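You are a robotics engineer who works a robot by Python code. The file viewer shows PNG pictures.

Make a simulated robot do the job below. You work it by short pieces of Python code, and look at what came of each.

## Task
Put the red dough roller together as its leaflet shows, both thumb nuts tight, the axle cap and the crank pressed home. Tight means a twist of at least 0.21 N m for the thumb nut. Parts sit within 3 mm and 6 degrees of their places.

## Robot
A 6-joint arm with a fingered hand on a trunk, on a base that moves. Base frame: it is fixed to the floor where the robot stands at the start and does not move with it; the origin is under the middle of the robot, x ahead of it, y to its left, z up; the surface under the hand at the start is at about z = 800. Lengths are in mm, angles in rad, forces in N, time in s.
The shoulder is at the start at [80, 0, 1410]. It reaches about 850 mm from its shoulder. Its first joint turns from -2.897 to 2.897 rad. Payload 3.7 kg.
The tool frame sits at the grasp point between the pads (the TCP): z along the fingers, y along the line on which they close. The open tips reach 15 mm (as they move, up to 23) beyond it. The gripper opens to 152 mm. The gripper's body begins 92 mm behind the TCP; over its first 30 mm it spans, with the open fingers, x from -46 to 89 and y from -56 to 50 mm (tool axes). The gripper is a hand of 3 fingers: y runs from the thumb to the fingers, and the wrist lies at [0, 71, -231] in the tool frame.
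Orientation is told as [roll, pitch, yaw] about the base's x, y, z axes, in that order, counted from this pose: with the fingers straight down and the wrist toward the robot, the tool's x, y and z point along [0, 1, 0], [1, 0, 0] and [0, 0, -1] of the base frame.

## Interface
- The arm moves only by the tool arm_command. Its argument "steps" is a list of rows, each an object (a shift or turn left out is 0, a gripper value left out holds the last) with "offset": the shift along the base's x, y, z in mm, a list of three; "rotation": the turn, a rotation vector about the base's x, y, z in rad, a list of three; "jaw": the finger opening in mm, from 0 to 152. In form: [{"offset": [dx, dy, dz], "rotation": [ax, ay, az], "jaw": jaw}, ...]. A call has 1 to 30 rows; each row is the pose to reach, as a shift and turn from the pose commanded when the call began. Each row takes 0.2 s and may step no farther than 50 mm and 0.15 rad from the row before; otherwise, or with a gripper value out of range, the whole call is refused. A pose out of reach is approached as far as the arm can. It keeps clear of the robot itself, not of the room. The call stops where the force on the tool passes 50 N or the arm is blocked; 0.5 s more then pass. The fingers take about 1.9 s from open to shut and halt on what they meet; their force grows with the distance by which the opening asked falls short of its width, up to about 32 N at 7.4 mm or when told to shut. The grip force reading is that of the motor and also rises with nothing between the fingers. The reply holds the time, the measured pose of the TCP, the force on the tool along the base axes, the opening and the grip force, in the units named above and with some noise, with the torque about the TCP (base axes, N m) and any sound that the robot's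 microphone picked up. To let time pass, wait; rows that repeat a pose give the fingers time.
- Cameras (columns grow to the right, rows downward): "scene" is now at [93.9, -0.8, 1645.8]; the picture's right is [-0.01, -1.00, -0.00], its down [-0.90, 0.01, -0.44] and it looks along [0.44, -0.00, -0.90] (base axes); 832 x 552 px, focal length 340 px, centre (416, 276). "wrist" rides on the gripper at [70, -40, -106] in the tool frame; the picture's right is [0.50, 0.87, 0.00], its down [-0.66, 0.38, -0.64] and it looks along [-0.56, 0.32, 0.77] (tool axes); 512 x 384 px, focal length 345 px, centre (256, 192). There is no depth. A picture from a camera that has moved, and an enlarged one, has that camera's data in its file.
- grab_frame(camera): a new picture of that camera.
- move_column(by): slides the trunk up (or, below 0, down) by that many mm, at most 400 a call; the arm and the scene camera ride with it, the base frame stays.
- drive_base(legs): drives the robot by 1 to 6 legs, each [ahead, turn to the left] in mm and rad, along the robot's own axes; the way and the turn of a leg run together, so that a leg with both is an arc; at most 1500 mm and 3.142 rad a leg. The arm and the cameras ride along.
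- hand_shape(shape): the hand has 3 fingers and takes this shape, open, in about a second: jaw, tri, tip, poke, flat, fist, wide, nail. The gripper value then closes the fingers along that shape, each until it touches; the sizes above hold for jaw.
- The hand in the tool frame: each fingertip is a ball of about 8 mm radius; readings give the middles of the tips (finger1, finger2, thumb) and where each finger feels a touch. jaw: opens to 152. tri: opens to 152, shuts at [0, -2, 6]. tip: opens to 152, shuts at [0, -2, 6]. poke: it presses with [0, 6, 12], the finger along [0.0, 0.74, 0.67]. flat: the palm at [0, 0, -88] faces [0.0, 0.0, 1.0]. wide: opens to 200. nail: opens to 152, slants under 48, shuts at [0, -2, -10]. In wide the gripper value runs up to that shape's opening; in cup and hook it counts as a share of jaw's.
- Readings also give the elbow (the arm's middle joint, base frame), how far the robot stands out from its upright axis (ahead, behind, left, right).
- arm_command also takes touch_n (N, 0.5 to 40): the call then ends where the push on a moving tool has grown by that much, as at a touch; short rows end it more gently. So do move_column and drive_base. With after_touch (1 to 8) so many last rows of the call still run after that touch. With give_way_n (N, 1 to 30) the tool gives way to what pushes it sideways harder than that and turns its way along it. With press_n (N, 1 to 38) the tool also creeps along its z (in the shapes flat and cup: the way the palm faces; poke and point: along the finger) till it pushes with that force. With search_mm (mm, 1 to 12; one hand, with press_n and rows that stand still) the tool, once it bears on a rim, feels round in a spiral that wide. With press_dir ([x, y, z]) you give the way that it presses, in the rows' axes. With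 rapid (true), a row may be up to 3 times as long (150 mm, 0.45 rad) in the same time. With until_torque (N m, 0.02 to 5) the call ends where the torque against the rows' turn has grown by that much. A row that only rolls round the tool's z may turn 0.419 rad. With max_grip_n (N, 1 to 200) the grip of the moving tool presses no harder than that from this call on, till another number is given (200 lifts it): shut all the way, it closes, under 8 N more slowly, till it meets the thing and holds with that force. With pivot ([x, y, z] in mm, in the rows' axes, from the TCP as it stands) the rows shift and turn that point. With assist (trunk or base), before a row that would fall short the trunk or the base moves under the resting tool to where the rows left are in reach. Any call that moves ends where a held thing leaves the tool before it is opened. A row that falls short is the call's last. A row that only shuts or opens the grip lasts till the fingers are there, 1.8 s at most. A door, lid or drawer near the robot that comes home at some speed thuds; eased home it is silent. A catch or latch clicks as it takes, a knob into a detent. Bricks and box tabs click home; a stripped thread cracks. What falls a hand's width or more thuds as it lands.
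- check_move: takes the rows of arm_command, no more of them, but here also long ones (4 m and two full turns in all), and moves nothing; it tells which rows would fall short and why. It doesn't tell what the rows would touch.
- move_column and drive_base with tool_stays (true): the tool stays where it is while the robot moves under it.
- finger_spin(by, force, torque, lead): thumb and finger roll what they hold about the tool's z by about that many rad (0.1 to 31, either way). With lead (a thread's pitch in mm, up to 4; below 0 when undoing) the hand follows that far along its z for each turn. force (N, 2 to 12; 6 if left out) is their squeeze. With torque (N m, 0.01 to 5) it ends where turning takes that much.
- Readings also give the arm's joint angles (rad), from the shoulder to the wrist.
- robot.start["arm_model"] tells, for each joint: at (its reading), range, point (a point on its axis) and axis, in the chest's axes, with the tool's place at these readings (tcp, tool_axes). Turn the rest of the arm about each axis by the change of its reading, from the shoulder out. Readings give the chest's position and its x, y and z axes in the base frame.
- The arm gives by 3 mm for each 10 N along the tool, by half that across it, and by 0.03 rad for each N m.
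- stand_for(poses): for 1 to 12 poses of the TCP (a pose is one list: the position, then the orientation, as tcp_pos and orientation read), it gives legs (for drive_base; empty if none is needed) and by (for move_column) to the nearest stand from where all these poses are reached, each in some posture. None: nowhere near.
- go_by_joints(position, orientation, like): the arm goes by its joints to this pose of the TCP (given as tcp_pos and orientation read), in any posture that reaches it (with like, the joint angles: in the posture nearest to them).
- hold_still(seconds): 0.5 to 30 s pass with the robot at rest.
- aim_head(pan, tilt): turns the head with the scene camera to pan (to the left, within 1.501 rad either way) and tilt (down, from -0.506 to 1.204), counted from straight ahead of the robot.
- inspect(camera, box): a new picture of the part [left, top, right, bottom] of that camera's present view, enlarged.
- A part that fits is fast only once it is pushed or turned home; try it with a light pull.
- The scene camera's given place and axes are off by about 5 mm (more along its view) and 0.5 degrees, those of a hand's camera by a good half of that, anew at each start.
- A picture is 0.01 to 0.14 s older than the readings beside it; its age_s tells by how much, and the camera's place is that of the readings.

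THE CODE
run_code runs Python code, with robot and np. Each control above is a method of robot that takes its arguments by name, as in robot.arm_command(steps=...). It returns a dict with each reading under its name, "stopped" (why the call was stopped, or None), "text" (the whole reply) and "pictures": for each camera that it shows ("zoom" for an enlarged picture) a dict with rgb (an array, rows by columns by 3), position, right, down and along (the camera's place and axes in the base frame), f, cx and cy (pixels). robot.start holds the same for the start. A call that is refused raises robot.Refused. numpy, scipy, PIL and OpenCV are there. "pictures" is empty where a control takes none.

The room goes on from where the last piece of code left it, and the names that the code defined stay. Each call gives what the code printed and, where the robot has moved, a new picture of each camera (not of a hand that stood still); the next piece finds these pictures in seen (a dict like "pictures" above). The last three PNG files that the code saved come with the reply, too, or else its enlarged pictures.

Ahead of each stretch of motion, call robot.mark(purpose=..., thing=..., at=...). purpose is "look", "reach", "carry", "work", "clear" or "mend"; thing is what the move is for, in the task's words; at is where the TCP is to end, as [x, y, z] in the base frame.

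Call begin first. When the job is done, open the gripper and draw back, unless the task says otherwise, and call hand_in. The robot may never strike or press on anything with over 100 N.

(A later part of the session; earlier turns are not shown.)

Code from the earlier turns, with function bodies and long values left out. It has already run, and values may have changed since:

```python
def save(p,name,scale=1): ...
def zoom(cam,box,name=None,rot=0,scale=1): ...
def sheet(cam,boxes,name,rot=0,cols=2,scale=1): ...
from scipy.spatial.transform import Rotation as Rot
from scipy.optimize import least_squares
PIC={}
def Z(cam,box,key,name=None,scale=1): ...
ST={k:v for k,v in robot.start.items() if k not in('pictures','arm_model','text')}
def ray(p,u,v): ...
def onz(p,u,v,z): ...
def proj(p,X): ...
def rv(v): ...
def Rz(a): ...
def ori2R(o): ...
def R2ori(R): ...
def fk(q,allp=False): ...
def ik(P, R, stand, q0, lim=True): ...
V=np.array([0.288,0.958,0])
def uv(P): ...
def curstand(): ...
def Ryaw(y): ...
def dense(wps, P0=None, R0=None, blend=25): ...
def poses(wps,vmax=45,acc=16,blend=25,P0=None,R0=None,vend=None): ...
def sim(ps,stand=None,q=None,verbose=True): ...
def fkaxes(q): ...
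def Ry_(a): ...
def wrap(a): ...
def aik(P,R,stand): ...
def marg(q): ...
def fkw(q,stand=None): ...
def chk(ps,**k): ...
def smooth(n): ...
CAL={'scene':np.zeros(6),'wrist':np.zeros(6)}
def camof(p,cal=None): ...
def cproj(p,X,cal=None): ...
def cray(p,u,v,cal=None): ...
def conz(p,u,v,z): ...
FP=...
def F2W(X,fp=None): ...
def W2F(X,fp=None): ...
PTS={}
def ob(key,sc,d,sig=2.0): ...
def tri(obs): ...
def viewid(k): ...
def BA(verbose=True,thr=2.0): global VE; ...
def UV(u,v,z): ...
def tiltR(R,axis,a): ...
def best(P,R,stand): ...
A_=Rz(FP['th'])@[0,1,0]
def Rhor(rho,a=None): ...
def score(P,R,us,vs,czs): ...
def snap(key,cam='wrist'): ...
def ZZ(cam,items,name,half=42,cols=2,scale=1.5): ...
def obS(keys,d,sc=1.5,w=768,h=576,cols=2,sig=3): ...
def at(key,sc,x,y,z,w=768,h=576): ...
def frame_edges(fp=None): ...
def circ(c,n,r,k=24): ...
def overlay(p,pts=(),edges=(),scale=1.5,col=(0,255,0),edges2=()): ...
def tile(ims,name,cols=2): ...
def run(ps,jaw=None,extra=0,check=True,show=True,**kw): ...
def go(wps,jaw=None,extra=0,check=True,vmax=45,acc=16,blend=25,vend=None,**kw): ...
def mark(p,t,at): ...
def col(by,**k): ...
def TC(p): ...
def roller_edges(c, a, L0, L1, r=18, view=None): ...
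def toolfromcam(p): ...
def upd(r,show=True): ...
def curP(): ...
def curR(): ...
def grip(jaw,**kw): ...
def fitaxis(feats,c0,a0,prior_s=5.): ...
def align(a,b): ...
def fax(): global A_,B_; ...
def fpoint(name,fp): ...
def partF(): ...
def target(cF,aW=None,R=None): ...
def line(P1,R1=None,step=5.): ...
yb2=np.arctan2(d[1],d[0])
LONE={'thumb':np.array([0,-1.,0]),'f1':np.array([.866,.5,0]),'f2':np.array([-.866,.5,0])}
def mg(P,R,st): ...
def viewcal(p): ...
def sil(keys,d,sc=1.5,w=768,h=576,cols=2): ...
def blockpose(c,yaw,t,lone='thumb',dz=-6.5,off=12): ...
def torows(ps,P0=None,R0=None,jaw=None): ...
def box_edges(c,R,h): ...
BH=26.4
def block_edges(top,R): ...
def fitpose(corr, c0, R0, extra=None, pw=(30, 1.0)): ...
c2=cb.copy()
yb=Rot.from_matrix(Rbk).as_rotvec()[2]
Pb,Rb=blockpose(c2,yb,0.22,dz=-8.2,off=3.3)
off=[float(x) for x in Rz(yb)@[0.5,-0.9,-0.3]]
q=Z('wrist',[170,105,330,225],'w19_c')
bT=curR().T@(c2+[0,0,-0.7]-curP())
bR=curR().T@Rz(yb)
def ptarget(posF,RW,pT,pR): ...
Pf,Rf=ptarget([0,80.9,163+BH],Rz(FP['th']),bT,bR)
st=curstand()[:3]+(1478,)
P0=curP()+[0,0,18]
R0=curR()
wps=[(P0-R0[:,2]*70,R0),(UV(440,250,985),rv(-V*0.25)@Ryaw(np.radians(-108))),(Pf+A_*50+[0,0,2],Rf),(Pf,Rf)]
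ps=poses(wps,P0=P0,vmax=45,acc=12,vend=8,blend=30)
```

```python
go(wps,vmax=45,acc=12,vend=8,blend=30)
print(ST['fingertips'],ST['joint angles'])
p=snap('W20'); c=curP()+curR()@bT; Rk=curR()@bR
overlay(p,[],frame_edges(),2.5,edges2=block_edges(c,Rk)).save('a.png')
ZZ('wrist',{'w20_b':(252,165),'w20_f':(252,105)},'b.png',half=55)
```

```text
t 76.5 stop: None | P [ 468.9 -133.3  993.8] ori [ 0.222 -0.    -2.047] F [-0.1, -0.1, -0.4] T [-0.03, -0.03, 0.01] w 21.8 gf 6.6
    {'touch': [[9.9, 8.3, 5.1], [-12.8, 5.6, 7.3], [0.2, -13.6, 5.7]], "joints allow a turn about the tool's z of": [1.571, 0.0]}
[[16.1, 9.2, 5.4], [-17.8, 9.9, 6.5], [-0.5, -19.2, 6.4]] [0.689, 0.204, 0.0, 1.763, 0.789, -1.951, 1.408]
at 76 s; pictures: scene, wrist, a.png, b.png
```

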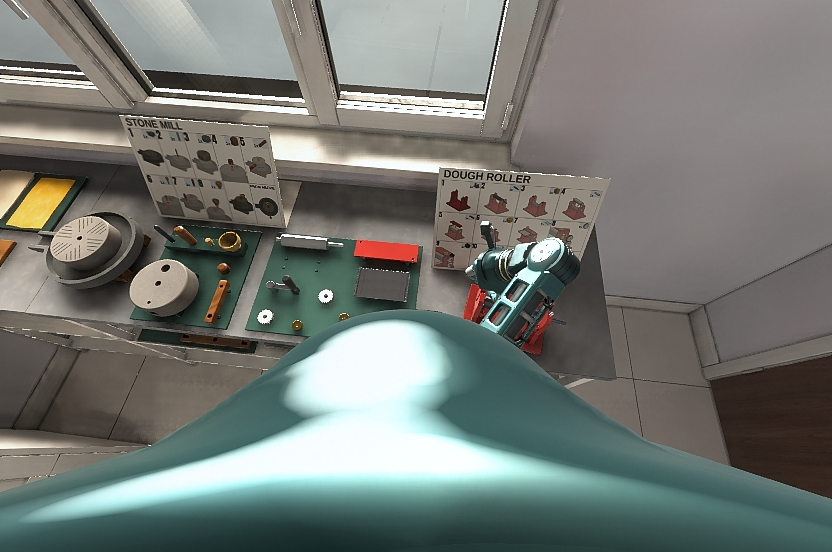

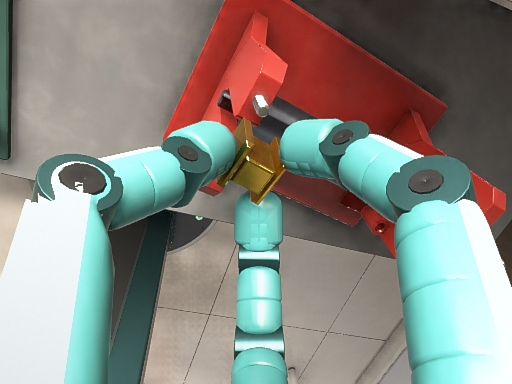

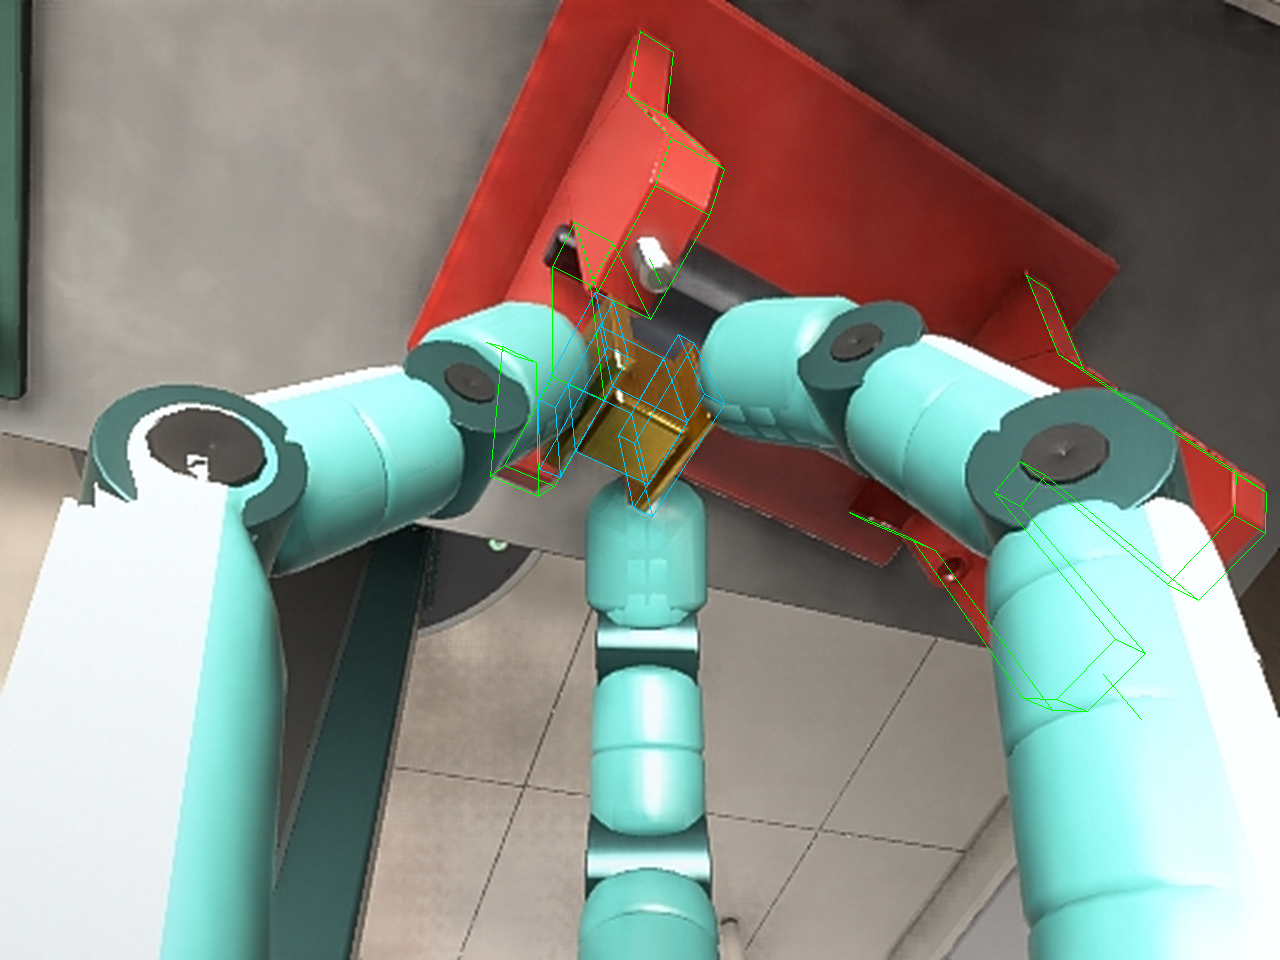

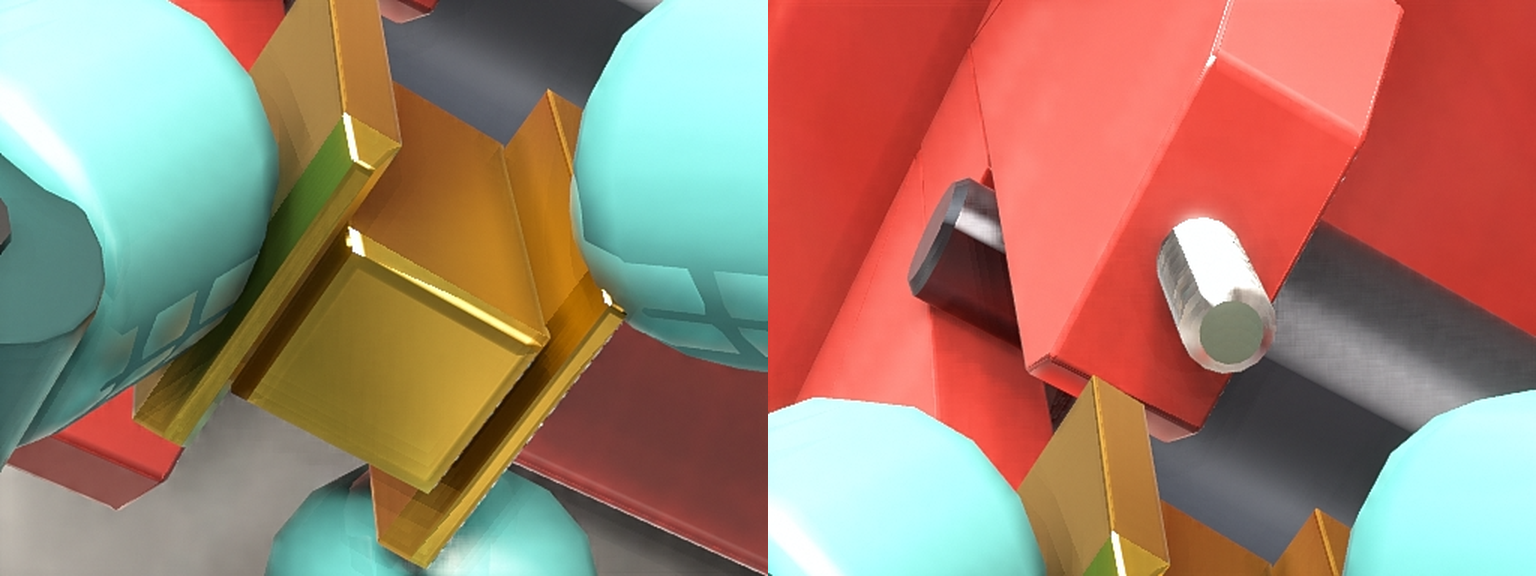

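```python
def localize(keys,corr,sigp=1.0,sigr=2.5,verbose=True):
    # corr: (world point, key, u, v, sigma): refine this view's error, and set the tool's pose from it
    def f(e):
        res=[]
        for X,k,u,v,s in corr: res+=list((cproj(PIC[k],X,{'wrist':CAL['wrist']+e})[0]-[u,v])/s)
        return np.r_[res,e[:3]/sigp,e[3:]/sigr]
    s=least_squares(f,np.zeros(6)); p=PIC[corr[0][1]]
    VE[(p['cam'],)+tuple(np.round(p['position'],0))]=s.x
    o,M=camof(p,{'wrist':CAL['wrist']+s.x}); ot,Mt=camof(TC(p)); R=M@Mt.T; P=o-R@ot
    if verbose: print('view res',s.fun[:-6].round(1),'err',s.x.round(1),'shift',((P-curP())@Rz(FP['th'])).round(2))
    ST['P']=P;ST['R']=R
def fcorr(keys,d,sc=1.5,w=768,h=576,cols=2,sig=3):
    out=[]
    for n,(x,y) in d:
        i=int(y//h)*cols+int(x//w); X=F2W(fpoint(n,FP)) if isinstance(n,str) else np.array(n,float); out.append((X,keys[i],(x%w)/sc,(y%h)/sc,sig/sc))
    return out
def hcorr(keys,d,sc=1.5,w=768,h=576,cols=2,sig=3):
    out=[]
    for X,(x,y) in d:
        i=int(y//h)*cols+int(x//w); out.append((X,TC(PIC[keys[i]]),(x%w)/sc,(y%h)/sc,sig/sc))
    return out
K=['w20_b','w20_f']
fo=[('F.L.top.o.f',(1212,56)),('F.L.top.i.f',(1362,138)),('F.L.stud',(1231,332)),('F.L.tops.o.f',(1050,358)),('F.L.tops.i.f',(1203,429)),('F.L.chs.o.f',(1026,370)),('F.L.ch.o.n',(20,470)),('F.L.slot.o.f',(990,170))]
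fo=[f for f in fo if f[0]!='F.L.ch.o.n']
localize(K,fcorr(K,fo)+[(F2W(fpoint('F.R.sock',FP)),'W20',952/2.5,571/2.5,1.2),(F2W(fpoint('F.L.foot.o.f',FP)),'W20',639/2.5,29/2.5,1.2)])
hc=hcorr(K,[((11,10,-2),(344,115)),((11,6.5,-2),(401,145)),((-11,10,-2),(133,418)),((11,10,-24.4),(1093,377)),((11,6.5,-24.4),(1143,404)),((11,-6.5,-24.4),(548,91)),((-11,-6.5,-2),(378,541)),((5,5.5,0),(363,256)),((5,-5.5,0),(527,358)),((-5,-5.5,0),(428,491)),((10,8.7,0),(357,163)),((-10,-8.7,0),(426,568))])
bT,bR=fitpose(hc,bT,bR); print(bT)
def blockF():
    c=curP()+curR()@bT; Rk=curR()@bR; return 'bottom',W2F(c-Rk[:,2]*BH).round(2),'rot',Rot.from_matrix(Rz(FP['th']).T@Rk).as_rotvec().round(3)
print(blockF())
tile([overlay(TC(PIC[k]),[],block_edges(bT,bR),1.5) for k in K],'a.png')
```

```text
view res [ 0.6 -0.4  1.1  1.1 -1.4 -0.9  0.8 -0.2 -1.2  1.3  0.3  0.4  0.  -1.1 -0.3 -0.4 -0.3 -0.3] err [0.5 1.1 0.1 0.6 0.3 1.6] shift [-0.59 -0.95  0.5 ]
res [ 0.8  0.2  0.4  0.9  0.3  1.5  0.4 -0.5 -0.   0.3  0.4 -0.2  0.6  1.5 -1.5  1.5 -0.1 -1.7 -0.9 -2.5  0.7 -1.3 -1.   0.3] sd [0.281 0.157 0.442 0.005 0.005 0.005]
[ 0.366 -3.015 -1.788]
('bottom', array([  2.9 ,  78.62, 161.54]), 'rot', array([ 0.012, -0.081, -0.07 ]))
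at 76 s; pictures: a.png
```

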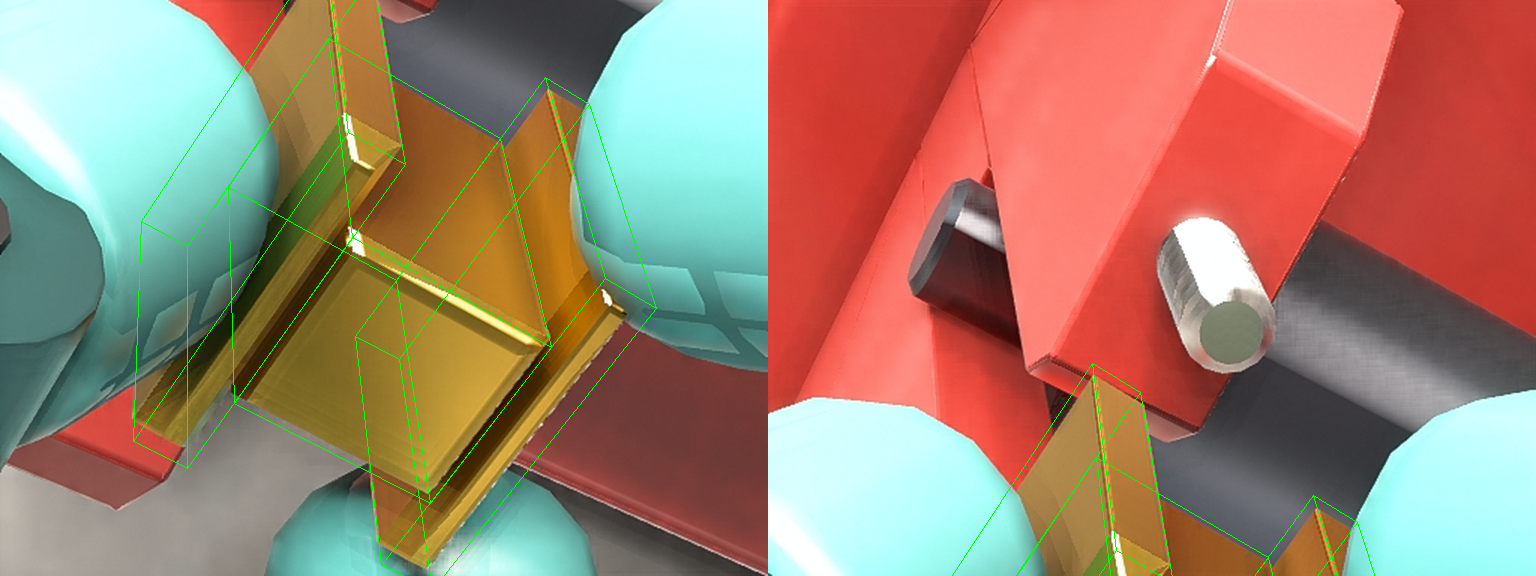

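```python
YC=FP['yi']+FP['t']/2; print(YC,FP['H'])
Pf,Rf=ptarget([0,YC,147.5+BH],Rz(FP['th']),bT,bR)
ps=poses([(Pf,Rf)],vmax=10,acc=6,vend=4); print([mg(P,R,curstand())[0] for P,R in ps])
run(ps)
print(blockF(),ST['joint angles'])
p=snap('W21'); ZZ('wrist',{'w21_b':(252,165),'w21_f':(252,110)},'b.png',half=55)
c=curP()+curR()@bT; Rk=curR()@bR
tile([overlay(PIC[k],[],[],1.5) for k in ('w21_b','w21_f')]+[overlay(PIC[k],[],frame_edges(),1.5,edges2=block_edges(c,Rk)) for k in ('w21_b','w21_f')],'b.png')
```

```text
80.86105595764981 144.3774865489738
[0.05, 0.04, 0.02, 0.02, 0.01]
t 78.0 stop: None | P [ 468.2 -130.5  981.1] ori [ 0.144 -0.012 -1.979] F [0.6, 0.7, -1.2] T [-0.02, -0.04, 0.04] w 21.8 gf 7.2
    {'touch': [[10.3, 7.3, 4.7], [-11.7, 6.5, 6.7], [0.2, -13.3, 6.3]], "joints allow a turn about the tool's z of": [1.571, 0.0]}
('bottom', array([ -0.59,  81.5 , 148.17]), 'rot', array([-0.002, -0.002, -0.001])) [0.656, 0.248, 0.0, 1.662, 0.75, -1.995, 1.377]
at 78 s; pictures: scene, wrist, b.png
```

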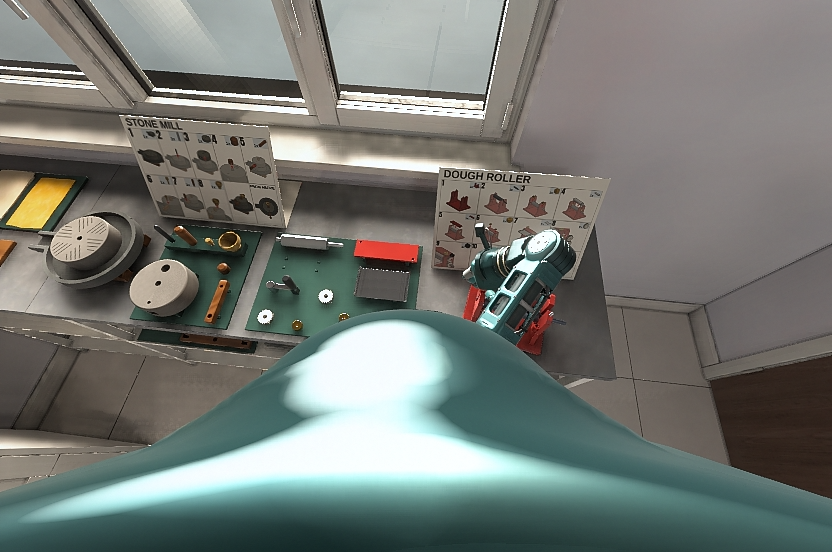

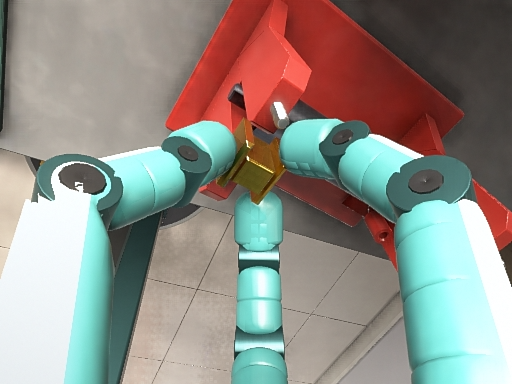

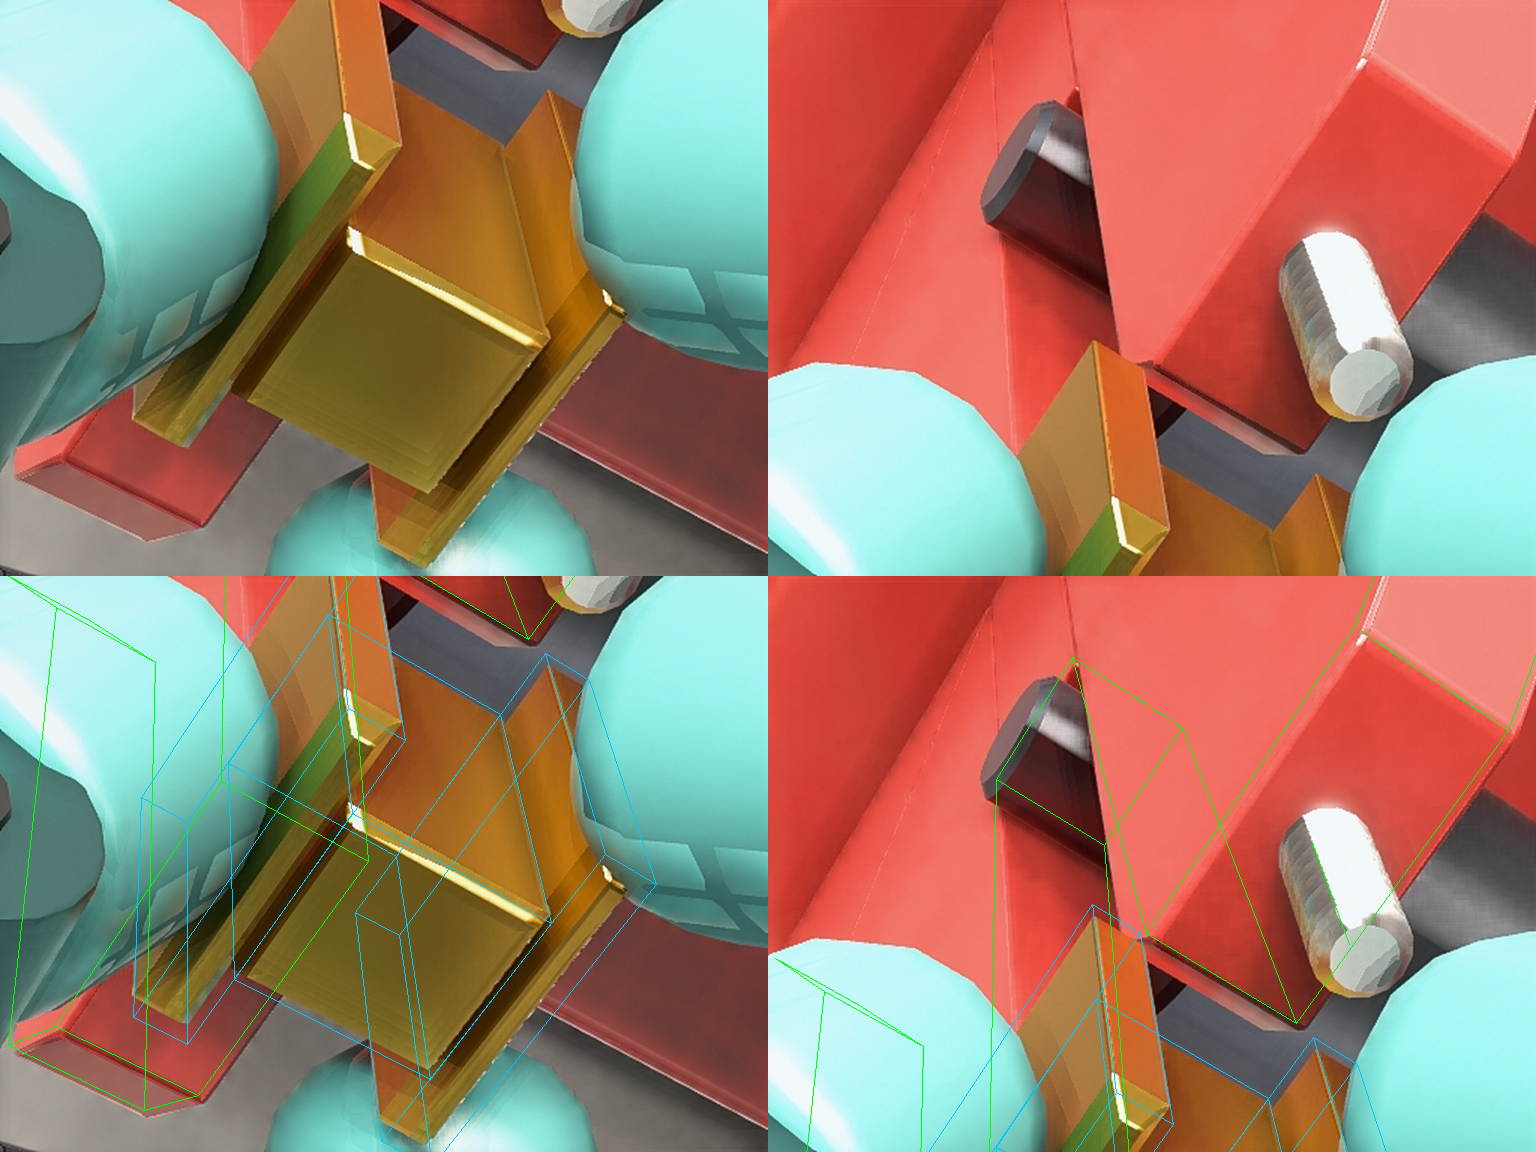

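```python
K=['w21_b','w21_f']
localize(K,fcorr(K,[('F.L.top.o.f',(1362,62)),('F.L.top.i.f',(1516,160)),('F.L.stud',(1364,382)),('F.L.tops.o.f',(1154,365)),('F.L.tops.i.f',(1305,451)),('F.L.slot.o.f',(1077,88)),('F.L.top.i.n',(204,526)),('F.L.top.o.n',(61,455)),('F.L.ch.i.n',(148,541)),('F.L.ch.o.n',(15,474))]))
print(blockF())
P1,R1=ptarget([0,YC,145.5+BH],Rz(FP['th']),bT,bR); P2=P1-[0,0,145.5-90]
ps=[(P1,R1)]+[(P1+(P2-P1)*k/14,R1) for k in range(1,15)]
mark('carry','brass block',P2)
run(ps,touch_n=3)
print(blockF(),ST['fingertips'])
p=snap('W22'); ZZ('wrist',{'w22_b':(252,165),'w22_f':(252,110)},'b.png',half=55)
c=curP()+curR()@bT; Rk=curR()@bR
tile([overlay(PIC[k],[],[],1.5) for k in ('w22_b','w22_f')]+[overlay(PIC[k],[],frame_edges(),1.5,edges2=block_edges(c,Rk)) for k in ('w22_b','w22_f')],'b.png')
```

```text
view res [ 0.5 -1.   0.2  1.1 -2.  -1.6  0.3 -0.  -0.2  1.3  0.3 -0.4  0.2  0.   0.4  0.5  0.8 -0.2 -0.1  0.4] err [-0.7 -0.5 -0.2 -0.2  1.6 -0.8] shift [ 0.12  0.66 -0.16]
('bottom', array([ -0.47,  82.14, 148.01]), 'rot', array([-0.003, -0.002,  0.001]))
t 80.1 stop: stopped in row 8: the force on the tool changed by as much as was asked; the commanded pose now lies on the row's line, as far along as the tool got | P [ 467.3 -131.5  957. ] ori [ 0.143 -0.011 -1.979] F [-0.1, 0.3, -1.5] T [0.01, 0.0, -0.06] w 22.5 gf 6.9
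    {'touch': [[11.3, 5.1, 6.1], [-12.1, 6.2, 6.8], [0.6, -14.2, 6.3]], "joints allow a turn about the tool's z of": [1.571, 0.0], 'stopped in row 8': "the force on the tool changed by as much as was asked; the commanded pose now lies on the row's line, as far along as the tool got"}
('bottom', array([ -0.95,  80.16, 124.08]), 'rot', array([-0.001, -0.001, -0.001])) [[16.1, 9.2, 5.4], [-15.6, 8.9, 6.4], [-0.5, -19.2, 6.4]]
at 80 s; pictures: scene, wrist, b.png
```

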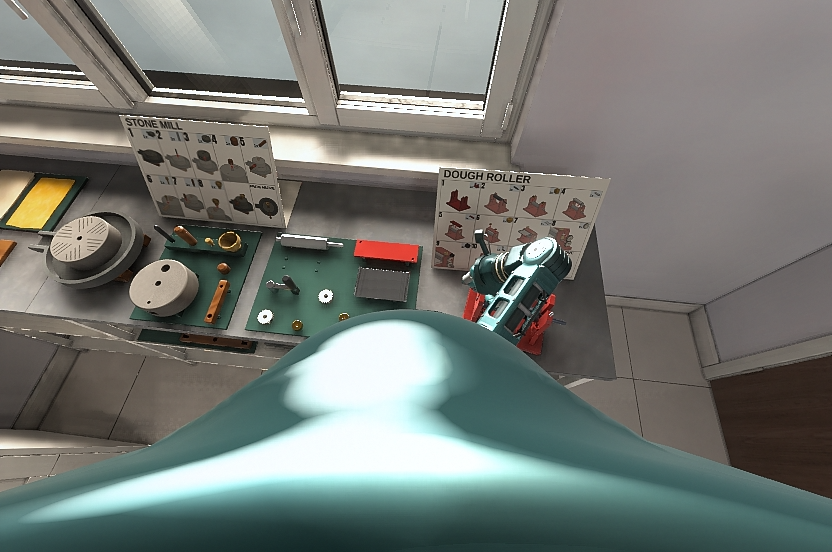

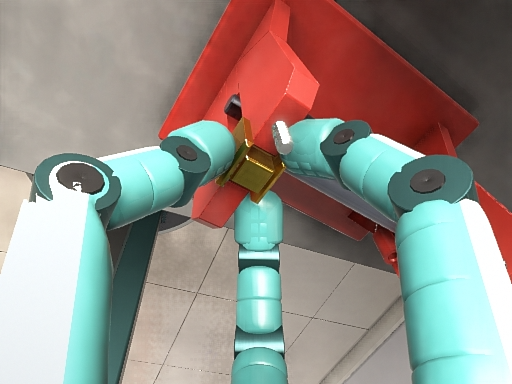

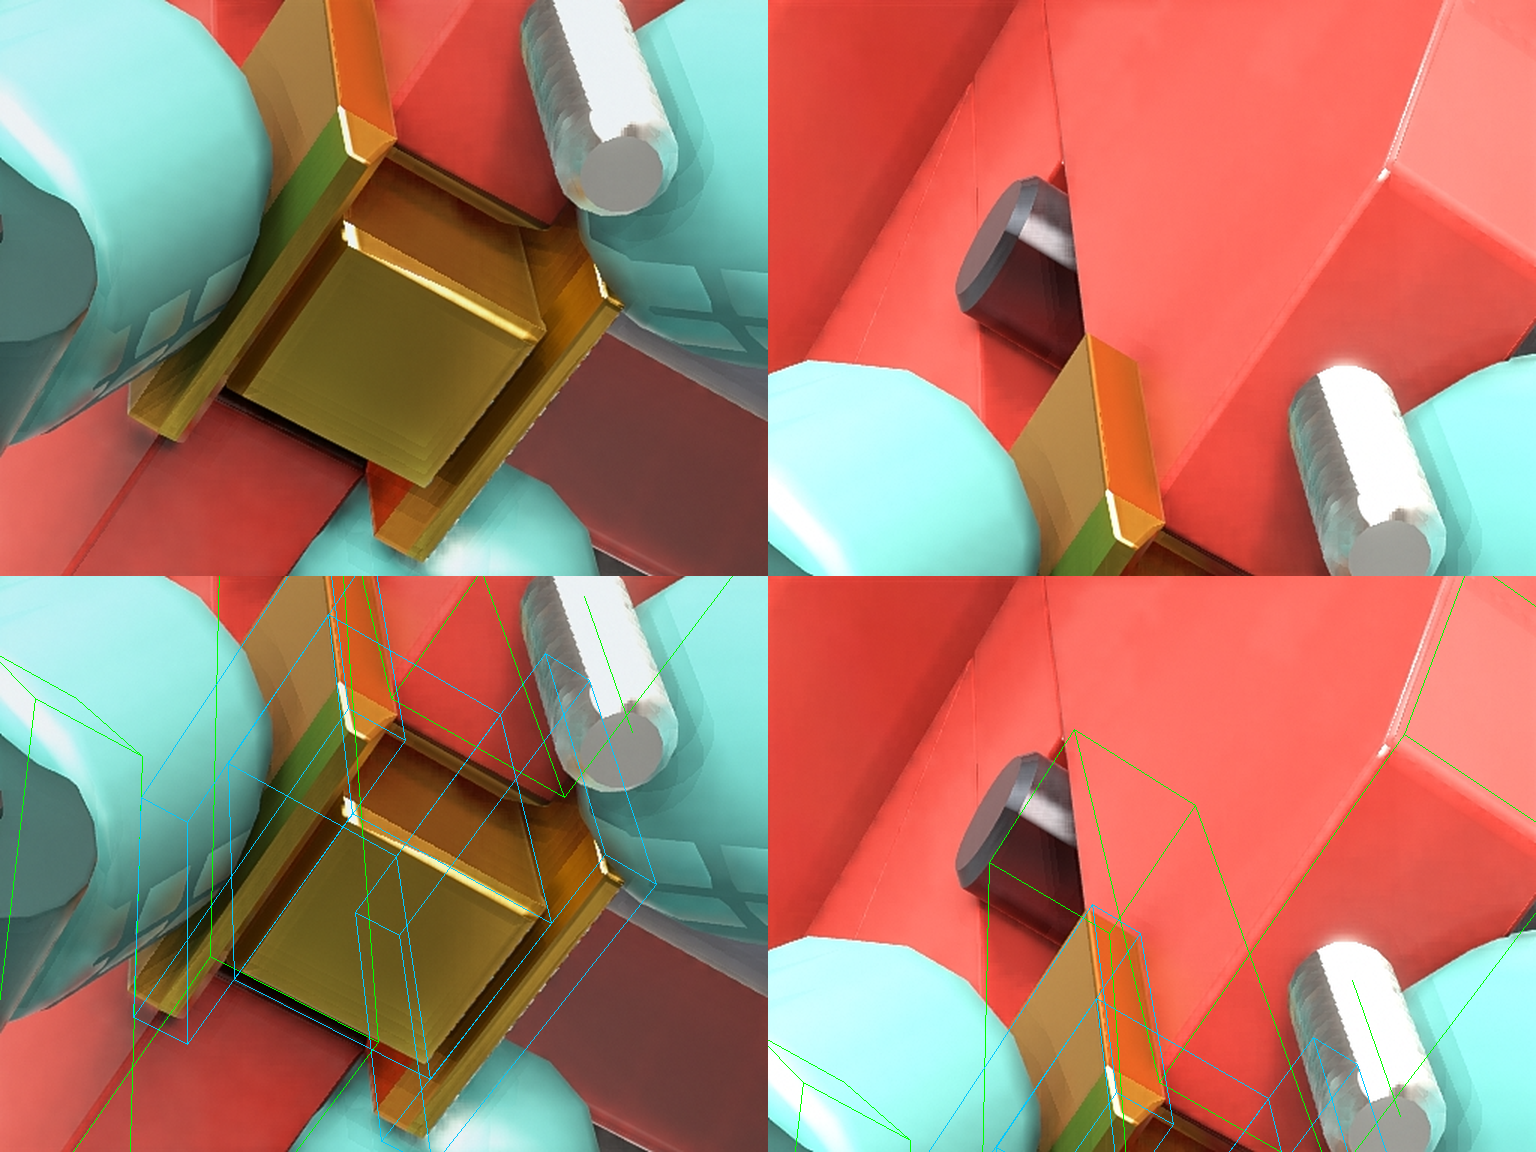

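```python
mark('clear','brass block',curP()+[0,0,30])
r=upd(robot.arm_command(steps=[{'jaw':44.},{'jaw':44.},{'jaw':44.}])); print(ST['fingertips'])
ZZ('wrist',{'w23_f':(252,130)},'b.png',half=70)
tile([overlay(PIC['w23_f'],[],[],1.5),overlay(PIC['w23_f'],[],frame_edges(),1.5,edges2=block_edges(F2W([0,YC,85.3+BH]),Rz(FP['th'])))],'b.png')
```

```text
t 81.7 stop: None | P [ 467.7 -131.3  957.6] ori [ 0.144 -0.013 -1.978] F [0.3, -0.2, -0.1] T [0.03, -0.02, -0.01] w 44.6 gf 0.0
    {'mean force': [-0.67, -0.2, -0.08], "joints allow a turn about the tool's z of": [1.571, 0.0]}
[[25.7, 15.7, 6.1], [-25.8, 15.4, 6.5], [0.1, -29.9, 5.3]]
at 82 s; pictures: scene, wrist, b.png
```

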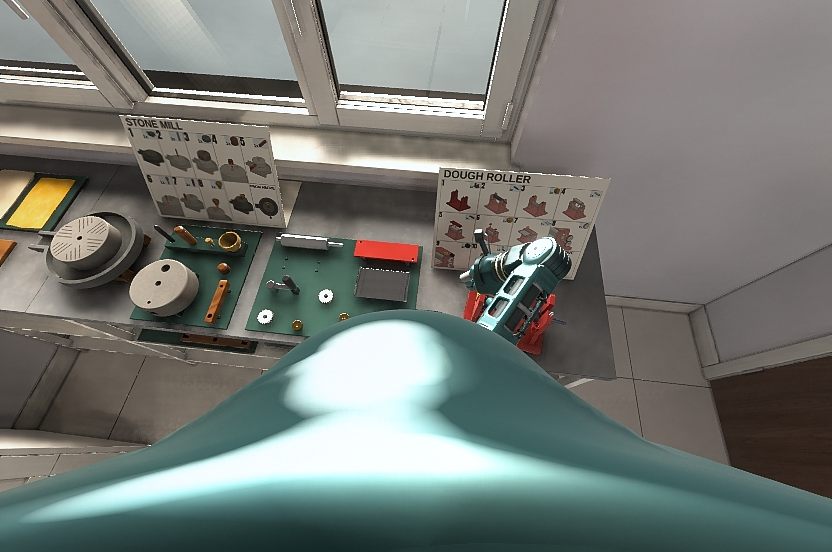

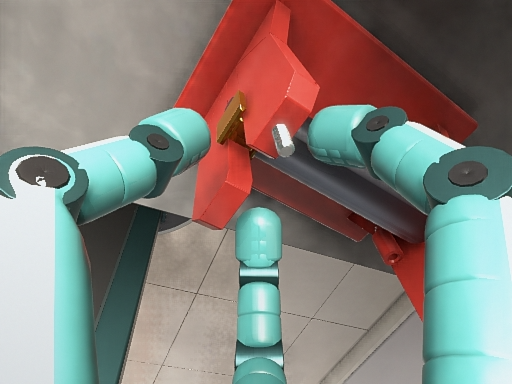

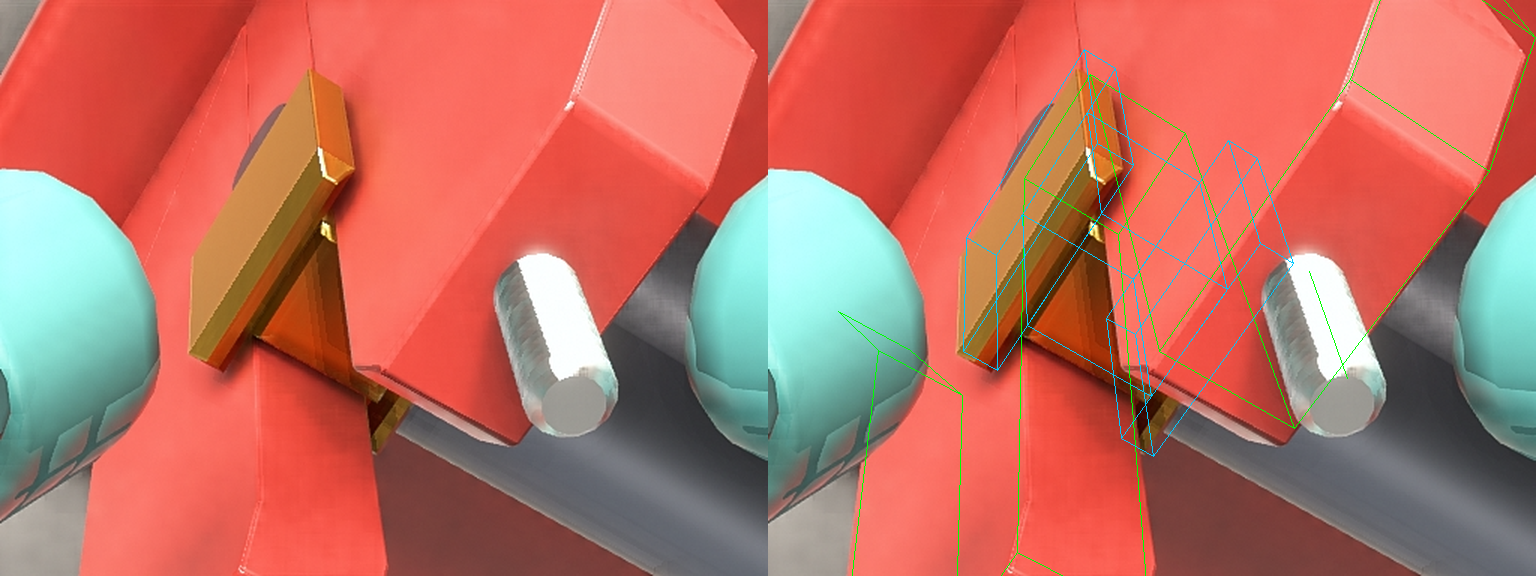

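```python
st=curstand()
def blockpose(c,yaw,t,lone='thumb',dz=-8.2,off=3.3):
    yb=Rz(yaw)@[0,1,0]; R=rv(-yb*t)@Ryaw(yaw-{'thumb':np.pi/2,'f1':np.radians(150)}[lone])
    return c+[0,0,dz]-R@(LONE[lone]*off+[0,0,6]),R
for t in (0,-0.1,-0.2):
    Pb,Rb=blockpose(PTS['blk2'],yb2+np.pi,t,'f1')
    bT=Rb.T@(PTS['blk2']-Pb); bR=Rb.T@Rz(yb2+np.pi)
    Pf,Rf=ptarget([0,-YC,165+BH],Rz(FP['th']),bT,bR)
    print(t,R2ori(Rb),[mg(Pb+[0,0,z],Rb,st) for z in (0,20,35,50)],R2ori(Rf),mg(Pf,Rf,st))
print(uv(PTS['blk2']),[uv(Pb+Rb@np.array(t)) for t in ST['fingertips']])
```

```text
0 [ 0.     0.    -0.437] [(-0.06, 1.24, 0.3), (-0.14, 1.34, 0.3), (-0.2, 1.41, 0.3), (-0.26, 1.48, 0.4)] [ 0.     0.    -3.097] (0.39, 1.58, 2.1)
-0.1 [-0.05  -0.087 -0.435] [(-0.02, 1.33, 0.4), (-0.1, 1.43, 0.4), (-0.16, 1.5, 0.4), (-0.21, 1.56, 0.4)] [-0.05  -0.087 -3.095] (0.35, 1.5, 2.1)
-0.2 [-0.101 -0.173 -0.428] [(0.03, 1.4, 0.4), (-0.04, 1.5, 0.5), (-0.1, 1.56, 0.5), (-0.16, 1.62, 0.5)] [-0.101 -0.173 -3.089] (0.31, 1.4, 2.2)
[392.244 199.089 837.192] [array([409.459, 219.664, 829.042]), array([401.377, 168.997, 833.714]), array([360.912, 200.688, 824.524])]
at 82 s; pictures: none, as the robot has not moved
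```

```python
def gen(c,yaw,dy,t,t2=0):
    xb=Rz(yaw)@[1,0,0]; yb_=Rz(yaw)@[0,1,0]
    return rv(-xb*t2)@rv(-yb_*t)@Ryaw(yaw+np.radians(dy))
for nm,ym,dy in (('C2 thumb',yb2+np.pi,-180),('C1 f2',yb2+np.pi,-210),('C1 thumb',yb2,-90)):
    for t in (-0.3,-0.2,-0.1,0,0.1,0.2,0.3):
        R=gen(0,ym,dy,t); Rf=gen(0,FP['th'],dy,t)
        print(nm,t,[mg(PTS['blk2']+[0,0,z],R,st) for z in (-2,20,40)],'|',[mg(F2W([0,-YC,z]),Rf,st) for z in (190,150)])
```

```text
C2 thumb -0.3 [(0.27, 1.53, 0.9), (0.19, 1.63, 0.9), (0.12, 1.71, 0.9)] | [(0.36, 1.45, 2.6), (0.38, 1.32, 2.6)]
C2 thumb -0.2 [(0.2, 1.48, 0.8), (0.12, 1.58, 0.9), (0.04, 1.66, 0.9)] | [(0.38, 1.55, 2.6), (0.41, 1.42, 2.6)]
C2 thumb -0.1 [(0.13, 1.4, 0.8), (0.05, 1.5, 0.8), (-0.02, 1.59, 0.9)] | [(0.4, 1.63, 2.6), (0.45, 1.51, 2.6)]
C2 thumb 0 [(0.07, 1.3, 0.8), (-0.01, 1.41, 0.8), (-0.08, 1.5, 0.8)] | [(0.44, 1.7, 2.6), (0.49, 1.58, 2.5)]
C2 thumb 0.1 [(0.02, 1.18, 0.7), (-0.06, 1.3, 0.8), (-0.13, 1.4, 0.8)] | [(0.48, 1.75, 2.5), (0.55, 1.63, 2.4)]
C2 thumb 0.2 [(-0.01, 1.03, 0.7), (-0.09, 1.17, 0.7), (-0.17, 1.27, 0.8)] | [(0.54, 1.78, 2.5), (0.63, 1.66, 2.4)]
C2 thumb 0.3 [(-0.01, 0.83, 0.6), (-0.11, 1.0, 0.7), (-0.19, 1.12, 0.8)] | [(0.62, 1.81, 2.4), (0.73, 1.67, 2.3)]
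C1 f2 -0.3 [(0.55, 1.62, 1.2), (0.48, 1.71, 1.3), (0.41, 1.8, 1.3)] | [(-0.13, 1.48, -3.1), (-0.11, 1.36, -3.1)]
C1 f2 -0.2 [(0.45, 1.57, 1.2), (0.38, 1.67, 1.2), (0.31, 1.75, 1.3)] | [(-0.14, 1.58, -3.1), (-0.12, 1.46, -3.1)]
C1 f2 -0.1 [(0.37, 1.5, 1.2), (0.29, 1.6, 1.2), (0.23, 1.68, 1.3)] | [(-0.14, 1.67, -3.1), (-0.13, 1.55, -3.1)]
C1 f2 0 [(0.29, 1.42, 1.2), (0.22, 1.52, 1.2), (0.16, 1.61, 1.3)] | [(-0.14, 1.74, 3.1), (-0.14, 1.62, 3.1)]
C1 f2 0.1 [(0.23, 1.31, 1.1), (0.16, 1.42, 1.2), (0.1, 1.51, 1.3)] | [(-0.12, 1.8, 3.1), (-0.11, 1.68, 3.1)]
C1 f2 0.2 [(0.18, 1.18, 1.1), (0.11, 1.3, 1.2), (0.05, 1.4, 1.3)] | [(-0.1, 1.84, 3.1), (-0.07, 1.72, 3.1)]
C1 f2 0.3 [(0.14, 1.02, 1.1), (0.07, 1.16, 1.2), (0.01, 1.27, 1.2)] | [(-0.06, 1.87, 3.1), (-0.02, 1.74, 3.0)]
C1 thumb -0.3 [(0.69, 1.41, 2.0), (0.63, 1.52, 2.1), (0.57, 1.61, 2.1)] | [(-0.06, 0.64, 1.2), None]
C1 thumb -0.2 [(0.77, 1.5, 2.0), (0.7, 1.6, 2.1), (0.64, 1.69, 2.1)] | [(-0.11, 0.89, 1.2), (0.06, 0.65, 1.1)]
C1 thumb -0.1 [(0.86, 1.57, 2.0), (0.79, 1.67, 2.1), (0.73, 1.76, 2.1)] | [(-0.13, 1.06, 1.2), (0.01, 0.88, 1.1)]
C1 thumb 0 [(0.94, 1.63, 2.0), (0.84, 1.72, 2.1), (0.76, 1.81, 2.1)] | [(-0.13, 1.19, 1.2), (-0.0, 1.03, 1.1)]
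C1 thumb 0.1 [(0.9, 1.66, 2.1), (0.81, 1.76, 2.1), (0.72, 1.84, 2.2)] | [(-0.11, 1.3, 1.1), (0.0, 1.15, 1.0)]
C1 thumb 0.2 [(0.87, 1.68, 2.1), (0.78, 1.78, 2.1), (0.7, 1.87, 2.2)] | [(-0.09, 1.38, 1.1), (0.02, 1.25, 1.0)]
C1 thumb 0.3 [(0.81, 1.68, 2.2), (0.77, 1.78, 2.2), (0.69, 1.87, 2.3)] | [(-0.05, 1.45, 1.0), (0.05, 1.32, 0.9)]
at 82 s; pictures: none, as the robot has not moved
```

```python
ym=yb2+np.pi
def c2pose(c,yaw,t,dz=-5.5,off=4.2):
    R=gen(0,yaw,-180,t); return c+[0,0,dz]-R@(LONE['thumb']*off+[0,0,6]),R
Pb,Rb=c2pose(PTS['blk2'],ym,-0.08)
Ph,Rh=c2pose(PTS['blk2']+[0,0,36],ym,-0.25)
P0=curP();R0=curR()
wps=[(P0+[0,0,33],rv(-A_*0.15)@R0),(P0+[0,0,33]+A_*55,rv(-A_*0.17)@R0),(Ph+[0,0,45]-V*40,rv(-V*0.2)@Ryaw(np.radians(-90))),(Ph,Rh)]
ps=poses(wps,vmax=36,acc=10,vend=8,blend=15); print(len(ps),[mg(P,R,st)[0] for P,R in ps])
for P,R in ps[:8]: print([W2F(P+R@np.array(t)).round(0) for t in ST['fingertips']])
```

```text
16 [0.07, 0.07, 0.1, 0.16, 0.14, 0.13, 0.12, 0.12, 0.12, 0.11, 0.1, 0.09, 0.09, 0.09, 0.09, 0.09]
[array([ 27.,  64., 155.]), array([-24.,  60., 145.]), array([ -2., 107., 150.])]
[array([ 27.,  64., 170.]), array([-23.,  60., 157.]), array([ -1., 107., 163.])]
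[array([ 27.,  81., 184.]), array([-22.,  78., 169.]), array([ -1., 125., 177.])]
[array([ 24., 116., 183.]), array([-25., 113., 167.]), array([ -4., 160., 175.])]
[array([  0., 139., 168.]), array([-48., 130., 153.]), array([-31., 179., 159.])]
[array([-26., 158., 151.]), array([-74., 145., 137.]), array([-61., 196., 143.])]
[array([-52., 178., 134.]), array([-99., 161., 122.]), array([-91., 212., 126.])]
[array([-79., 198., 117.]), array([-124.,  176.,  106.]), array([-121.,  228.,  110.])]
at 82 s; pictures: none, as the robot has not moved
```

```python
mark('reach','second brass block',Pb)
run(ps,extra=1)
p=snap('W24'); est=PTS['blk2']; uv_=cproj(p,est-[0,0,12])[0]
q=Z('wrist',[uv_[0]-70,max(0,uv_[1]-52),uv_[0]+70,max(0,uv_[1]-52)+104],'w24_b'); tile([overlay(q,[],[],1.5),overlay(q,[est],block_edges(est,Rz(ym)),1.5)],'a.png')
p=Z('scene',[455,262,575,342],'s24'); overlay(p,[],[],1.5).save('b.png')
```

```text
t 85.2 stop: None | P [435.8  75.2 873.5] ori [-0.003 -0.241 -0.963] F [0.6, -0.3, -0.2] T [0.0, 0.01, 0.02] w 44.8 gf 0.0
    {"joints allow a turn about the tool's z of": [1.92, -0.175]}
at 85 s; pictures: scene, wrist, a.png, b.png
```

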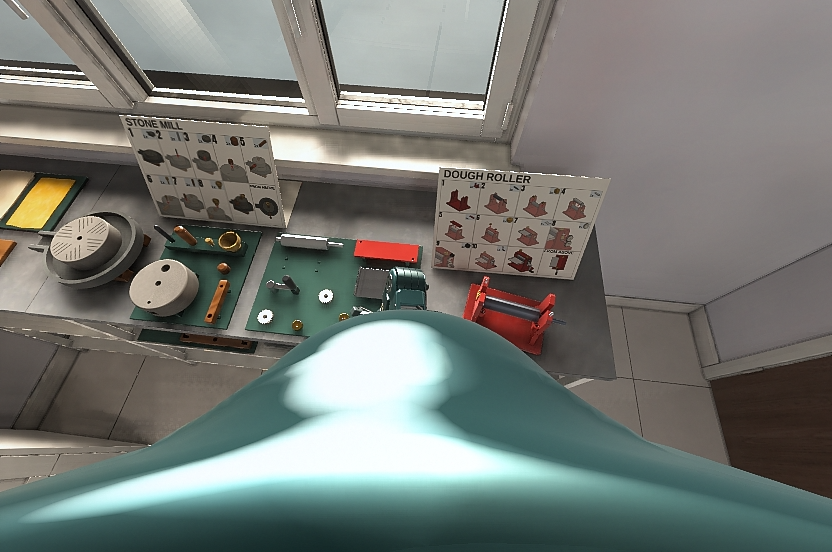

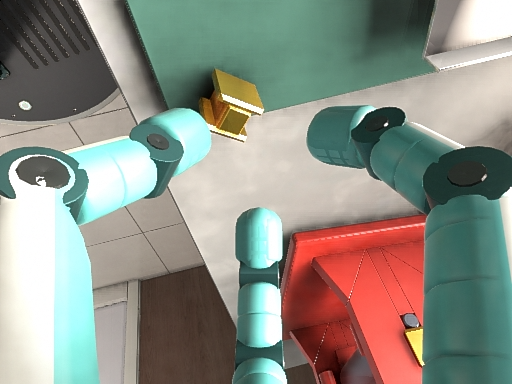

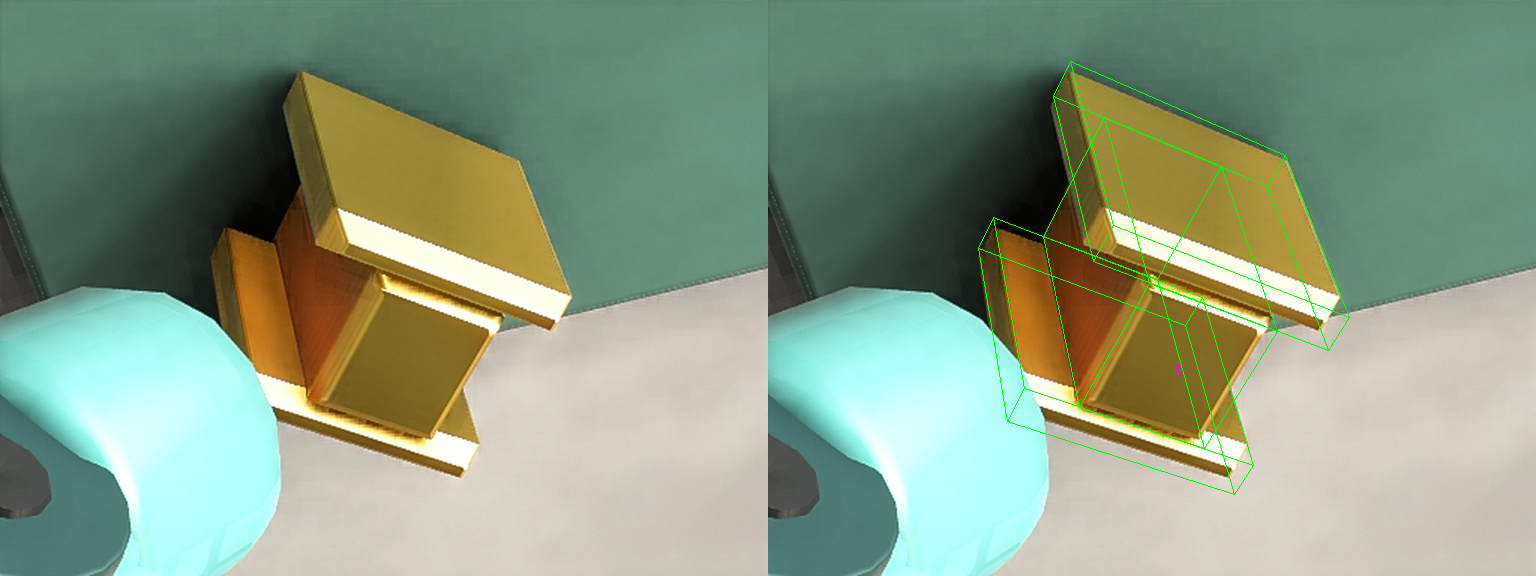

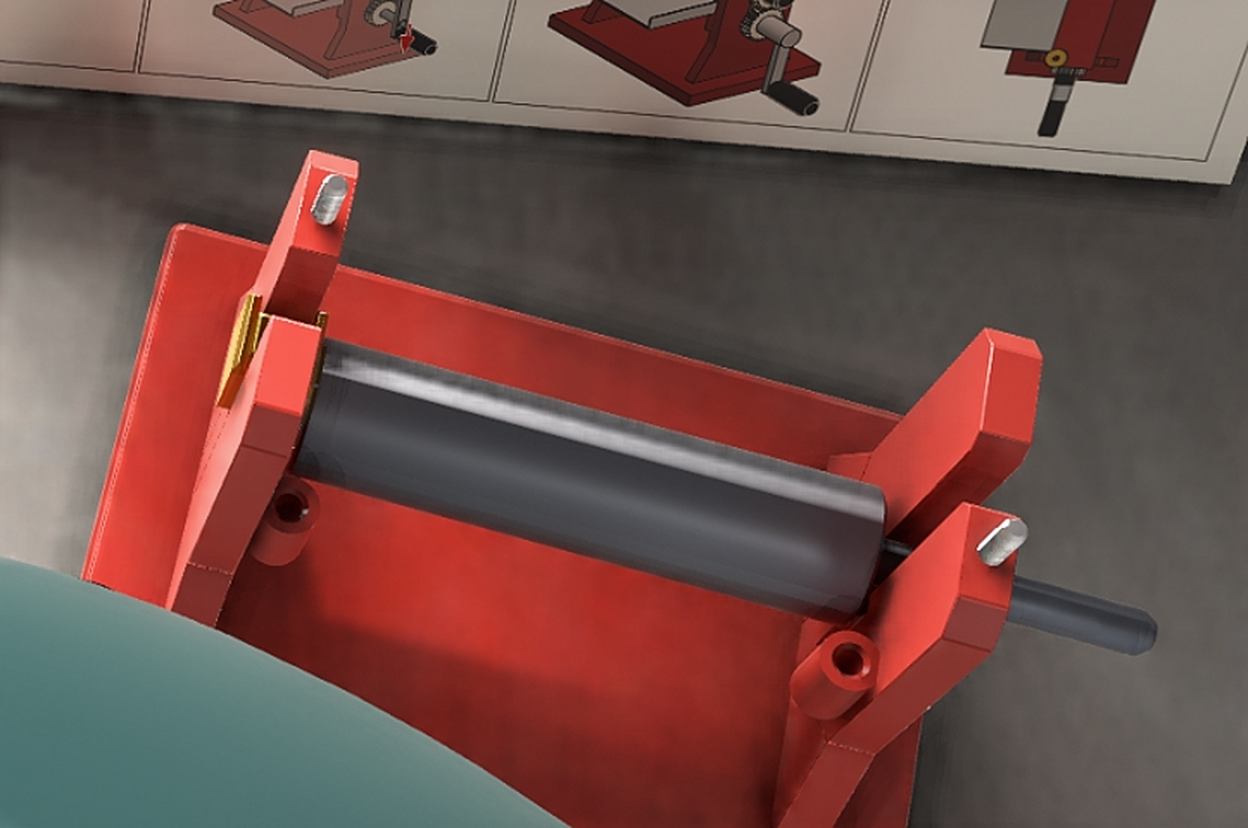

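```python
q=PIC['w24_b']
corr=[(X,q,u/1.5,v/1.5,2) for X,(u,v) in (((11,-10,-24.4),(301,72)),((-11,-10,-24.4),(520,160)),((11,-10,-2),(336,208)),((-11,-10,-2),(571,296)),((11,6.5,-24.4),(227,228)),((-11,6.5,-2),(479,444)),((11,-6.5,-2),(316,243)))]
cb,Rbk=fitpose(corr,est,Rz(ym),extra=lambda c,R:[R[0,2]/0.003,R[1,2]/0.003,(c[2]-837.4)/0.7])
ym=Rot.from_matrix(Rbk).as_rotvec()[2]; print(cb-est,ym,yb2+np.pi)
c2=cb.copy(); Pb,Rb=c2pose(c2,ym,-0.08)
ps=poses([(Pb+[0,0,0.5],Rb)],vmax=14,acc=7,vend=4); print([mg(P,R,st)[0] for P,R in ps])
run(ps,extra=1)
print('err',(curP()-Pb)@Rz(ym),Rot.from_matrix(curR()@Rb.T).as_rotvec())
q=Z('wrist',[180,105,320,210],'w25_c'); tile([overlay(q,[],[],1.5),overlay(q,[c2],block_edges(c2,Rz(ym)),1.5)],'a.png')
```

```text
res [-0.3 -0.8 -0.3 -0.1 -0.2 -0.1  0.5  0.3 -0.5 -0.2  0.6  0.6  0.3  0.4 -0.1  0.2 -0.8] sd [0.137 0.374 0.576 0.003 0.003 0.008]
[-0.051  0.308 -0.345] 2.1985192352364225 2.1808672802981848
[0.08, 0.09, 0.09, 0.09, 0.09, 0.1]
t 86.7 stop: None | P [433.7  74.6 839.5] ori [-0.    -0.085 -0.938] F [0.4, -0.2, 0.8] T [0.02, 0.01, 0.0] w 44.8 gf 0.1
    {"joints allow a turn about the tool's z of": [2.094, -0.349]}
err [0.37  1.228 1.834] [-0.004 -0.003  0.005]
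at 87 s; pictures: scene, wrist, a.png
```

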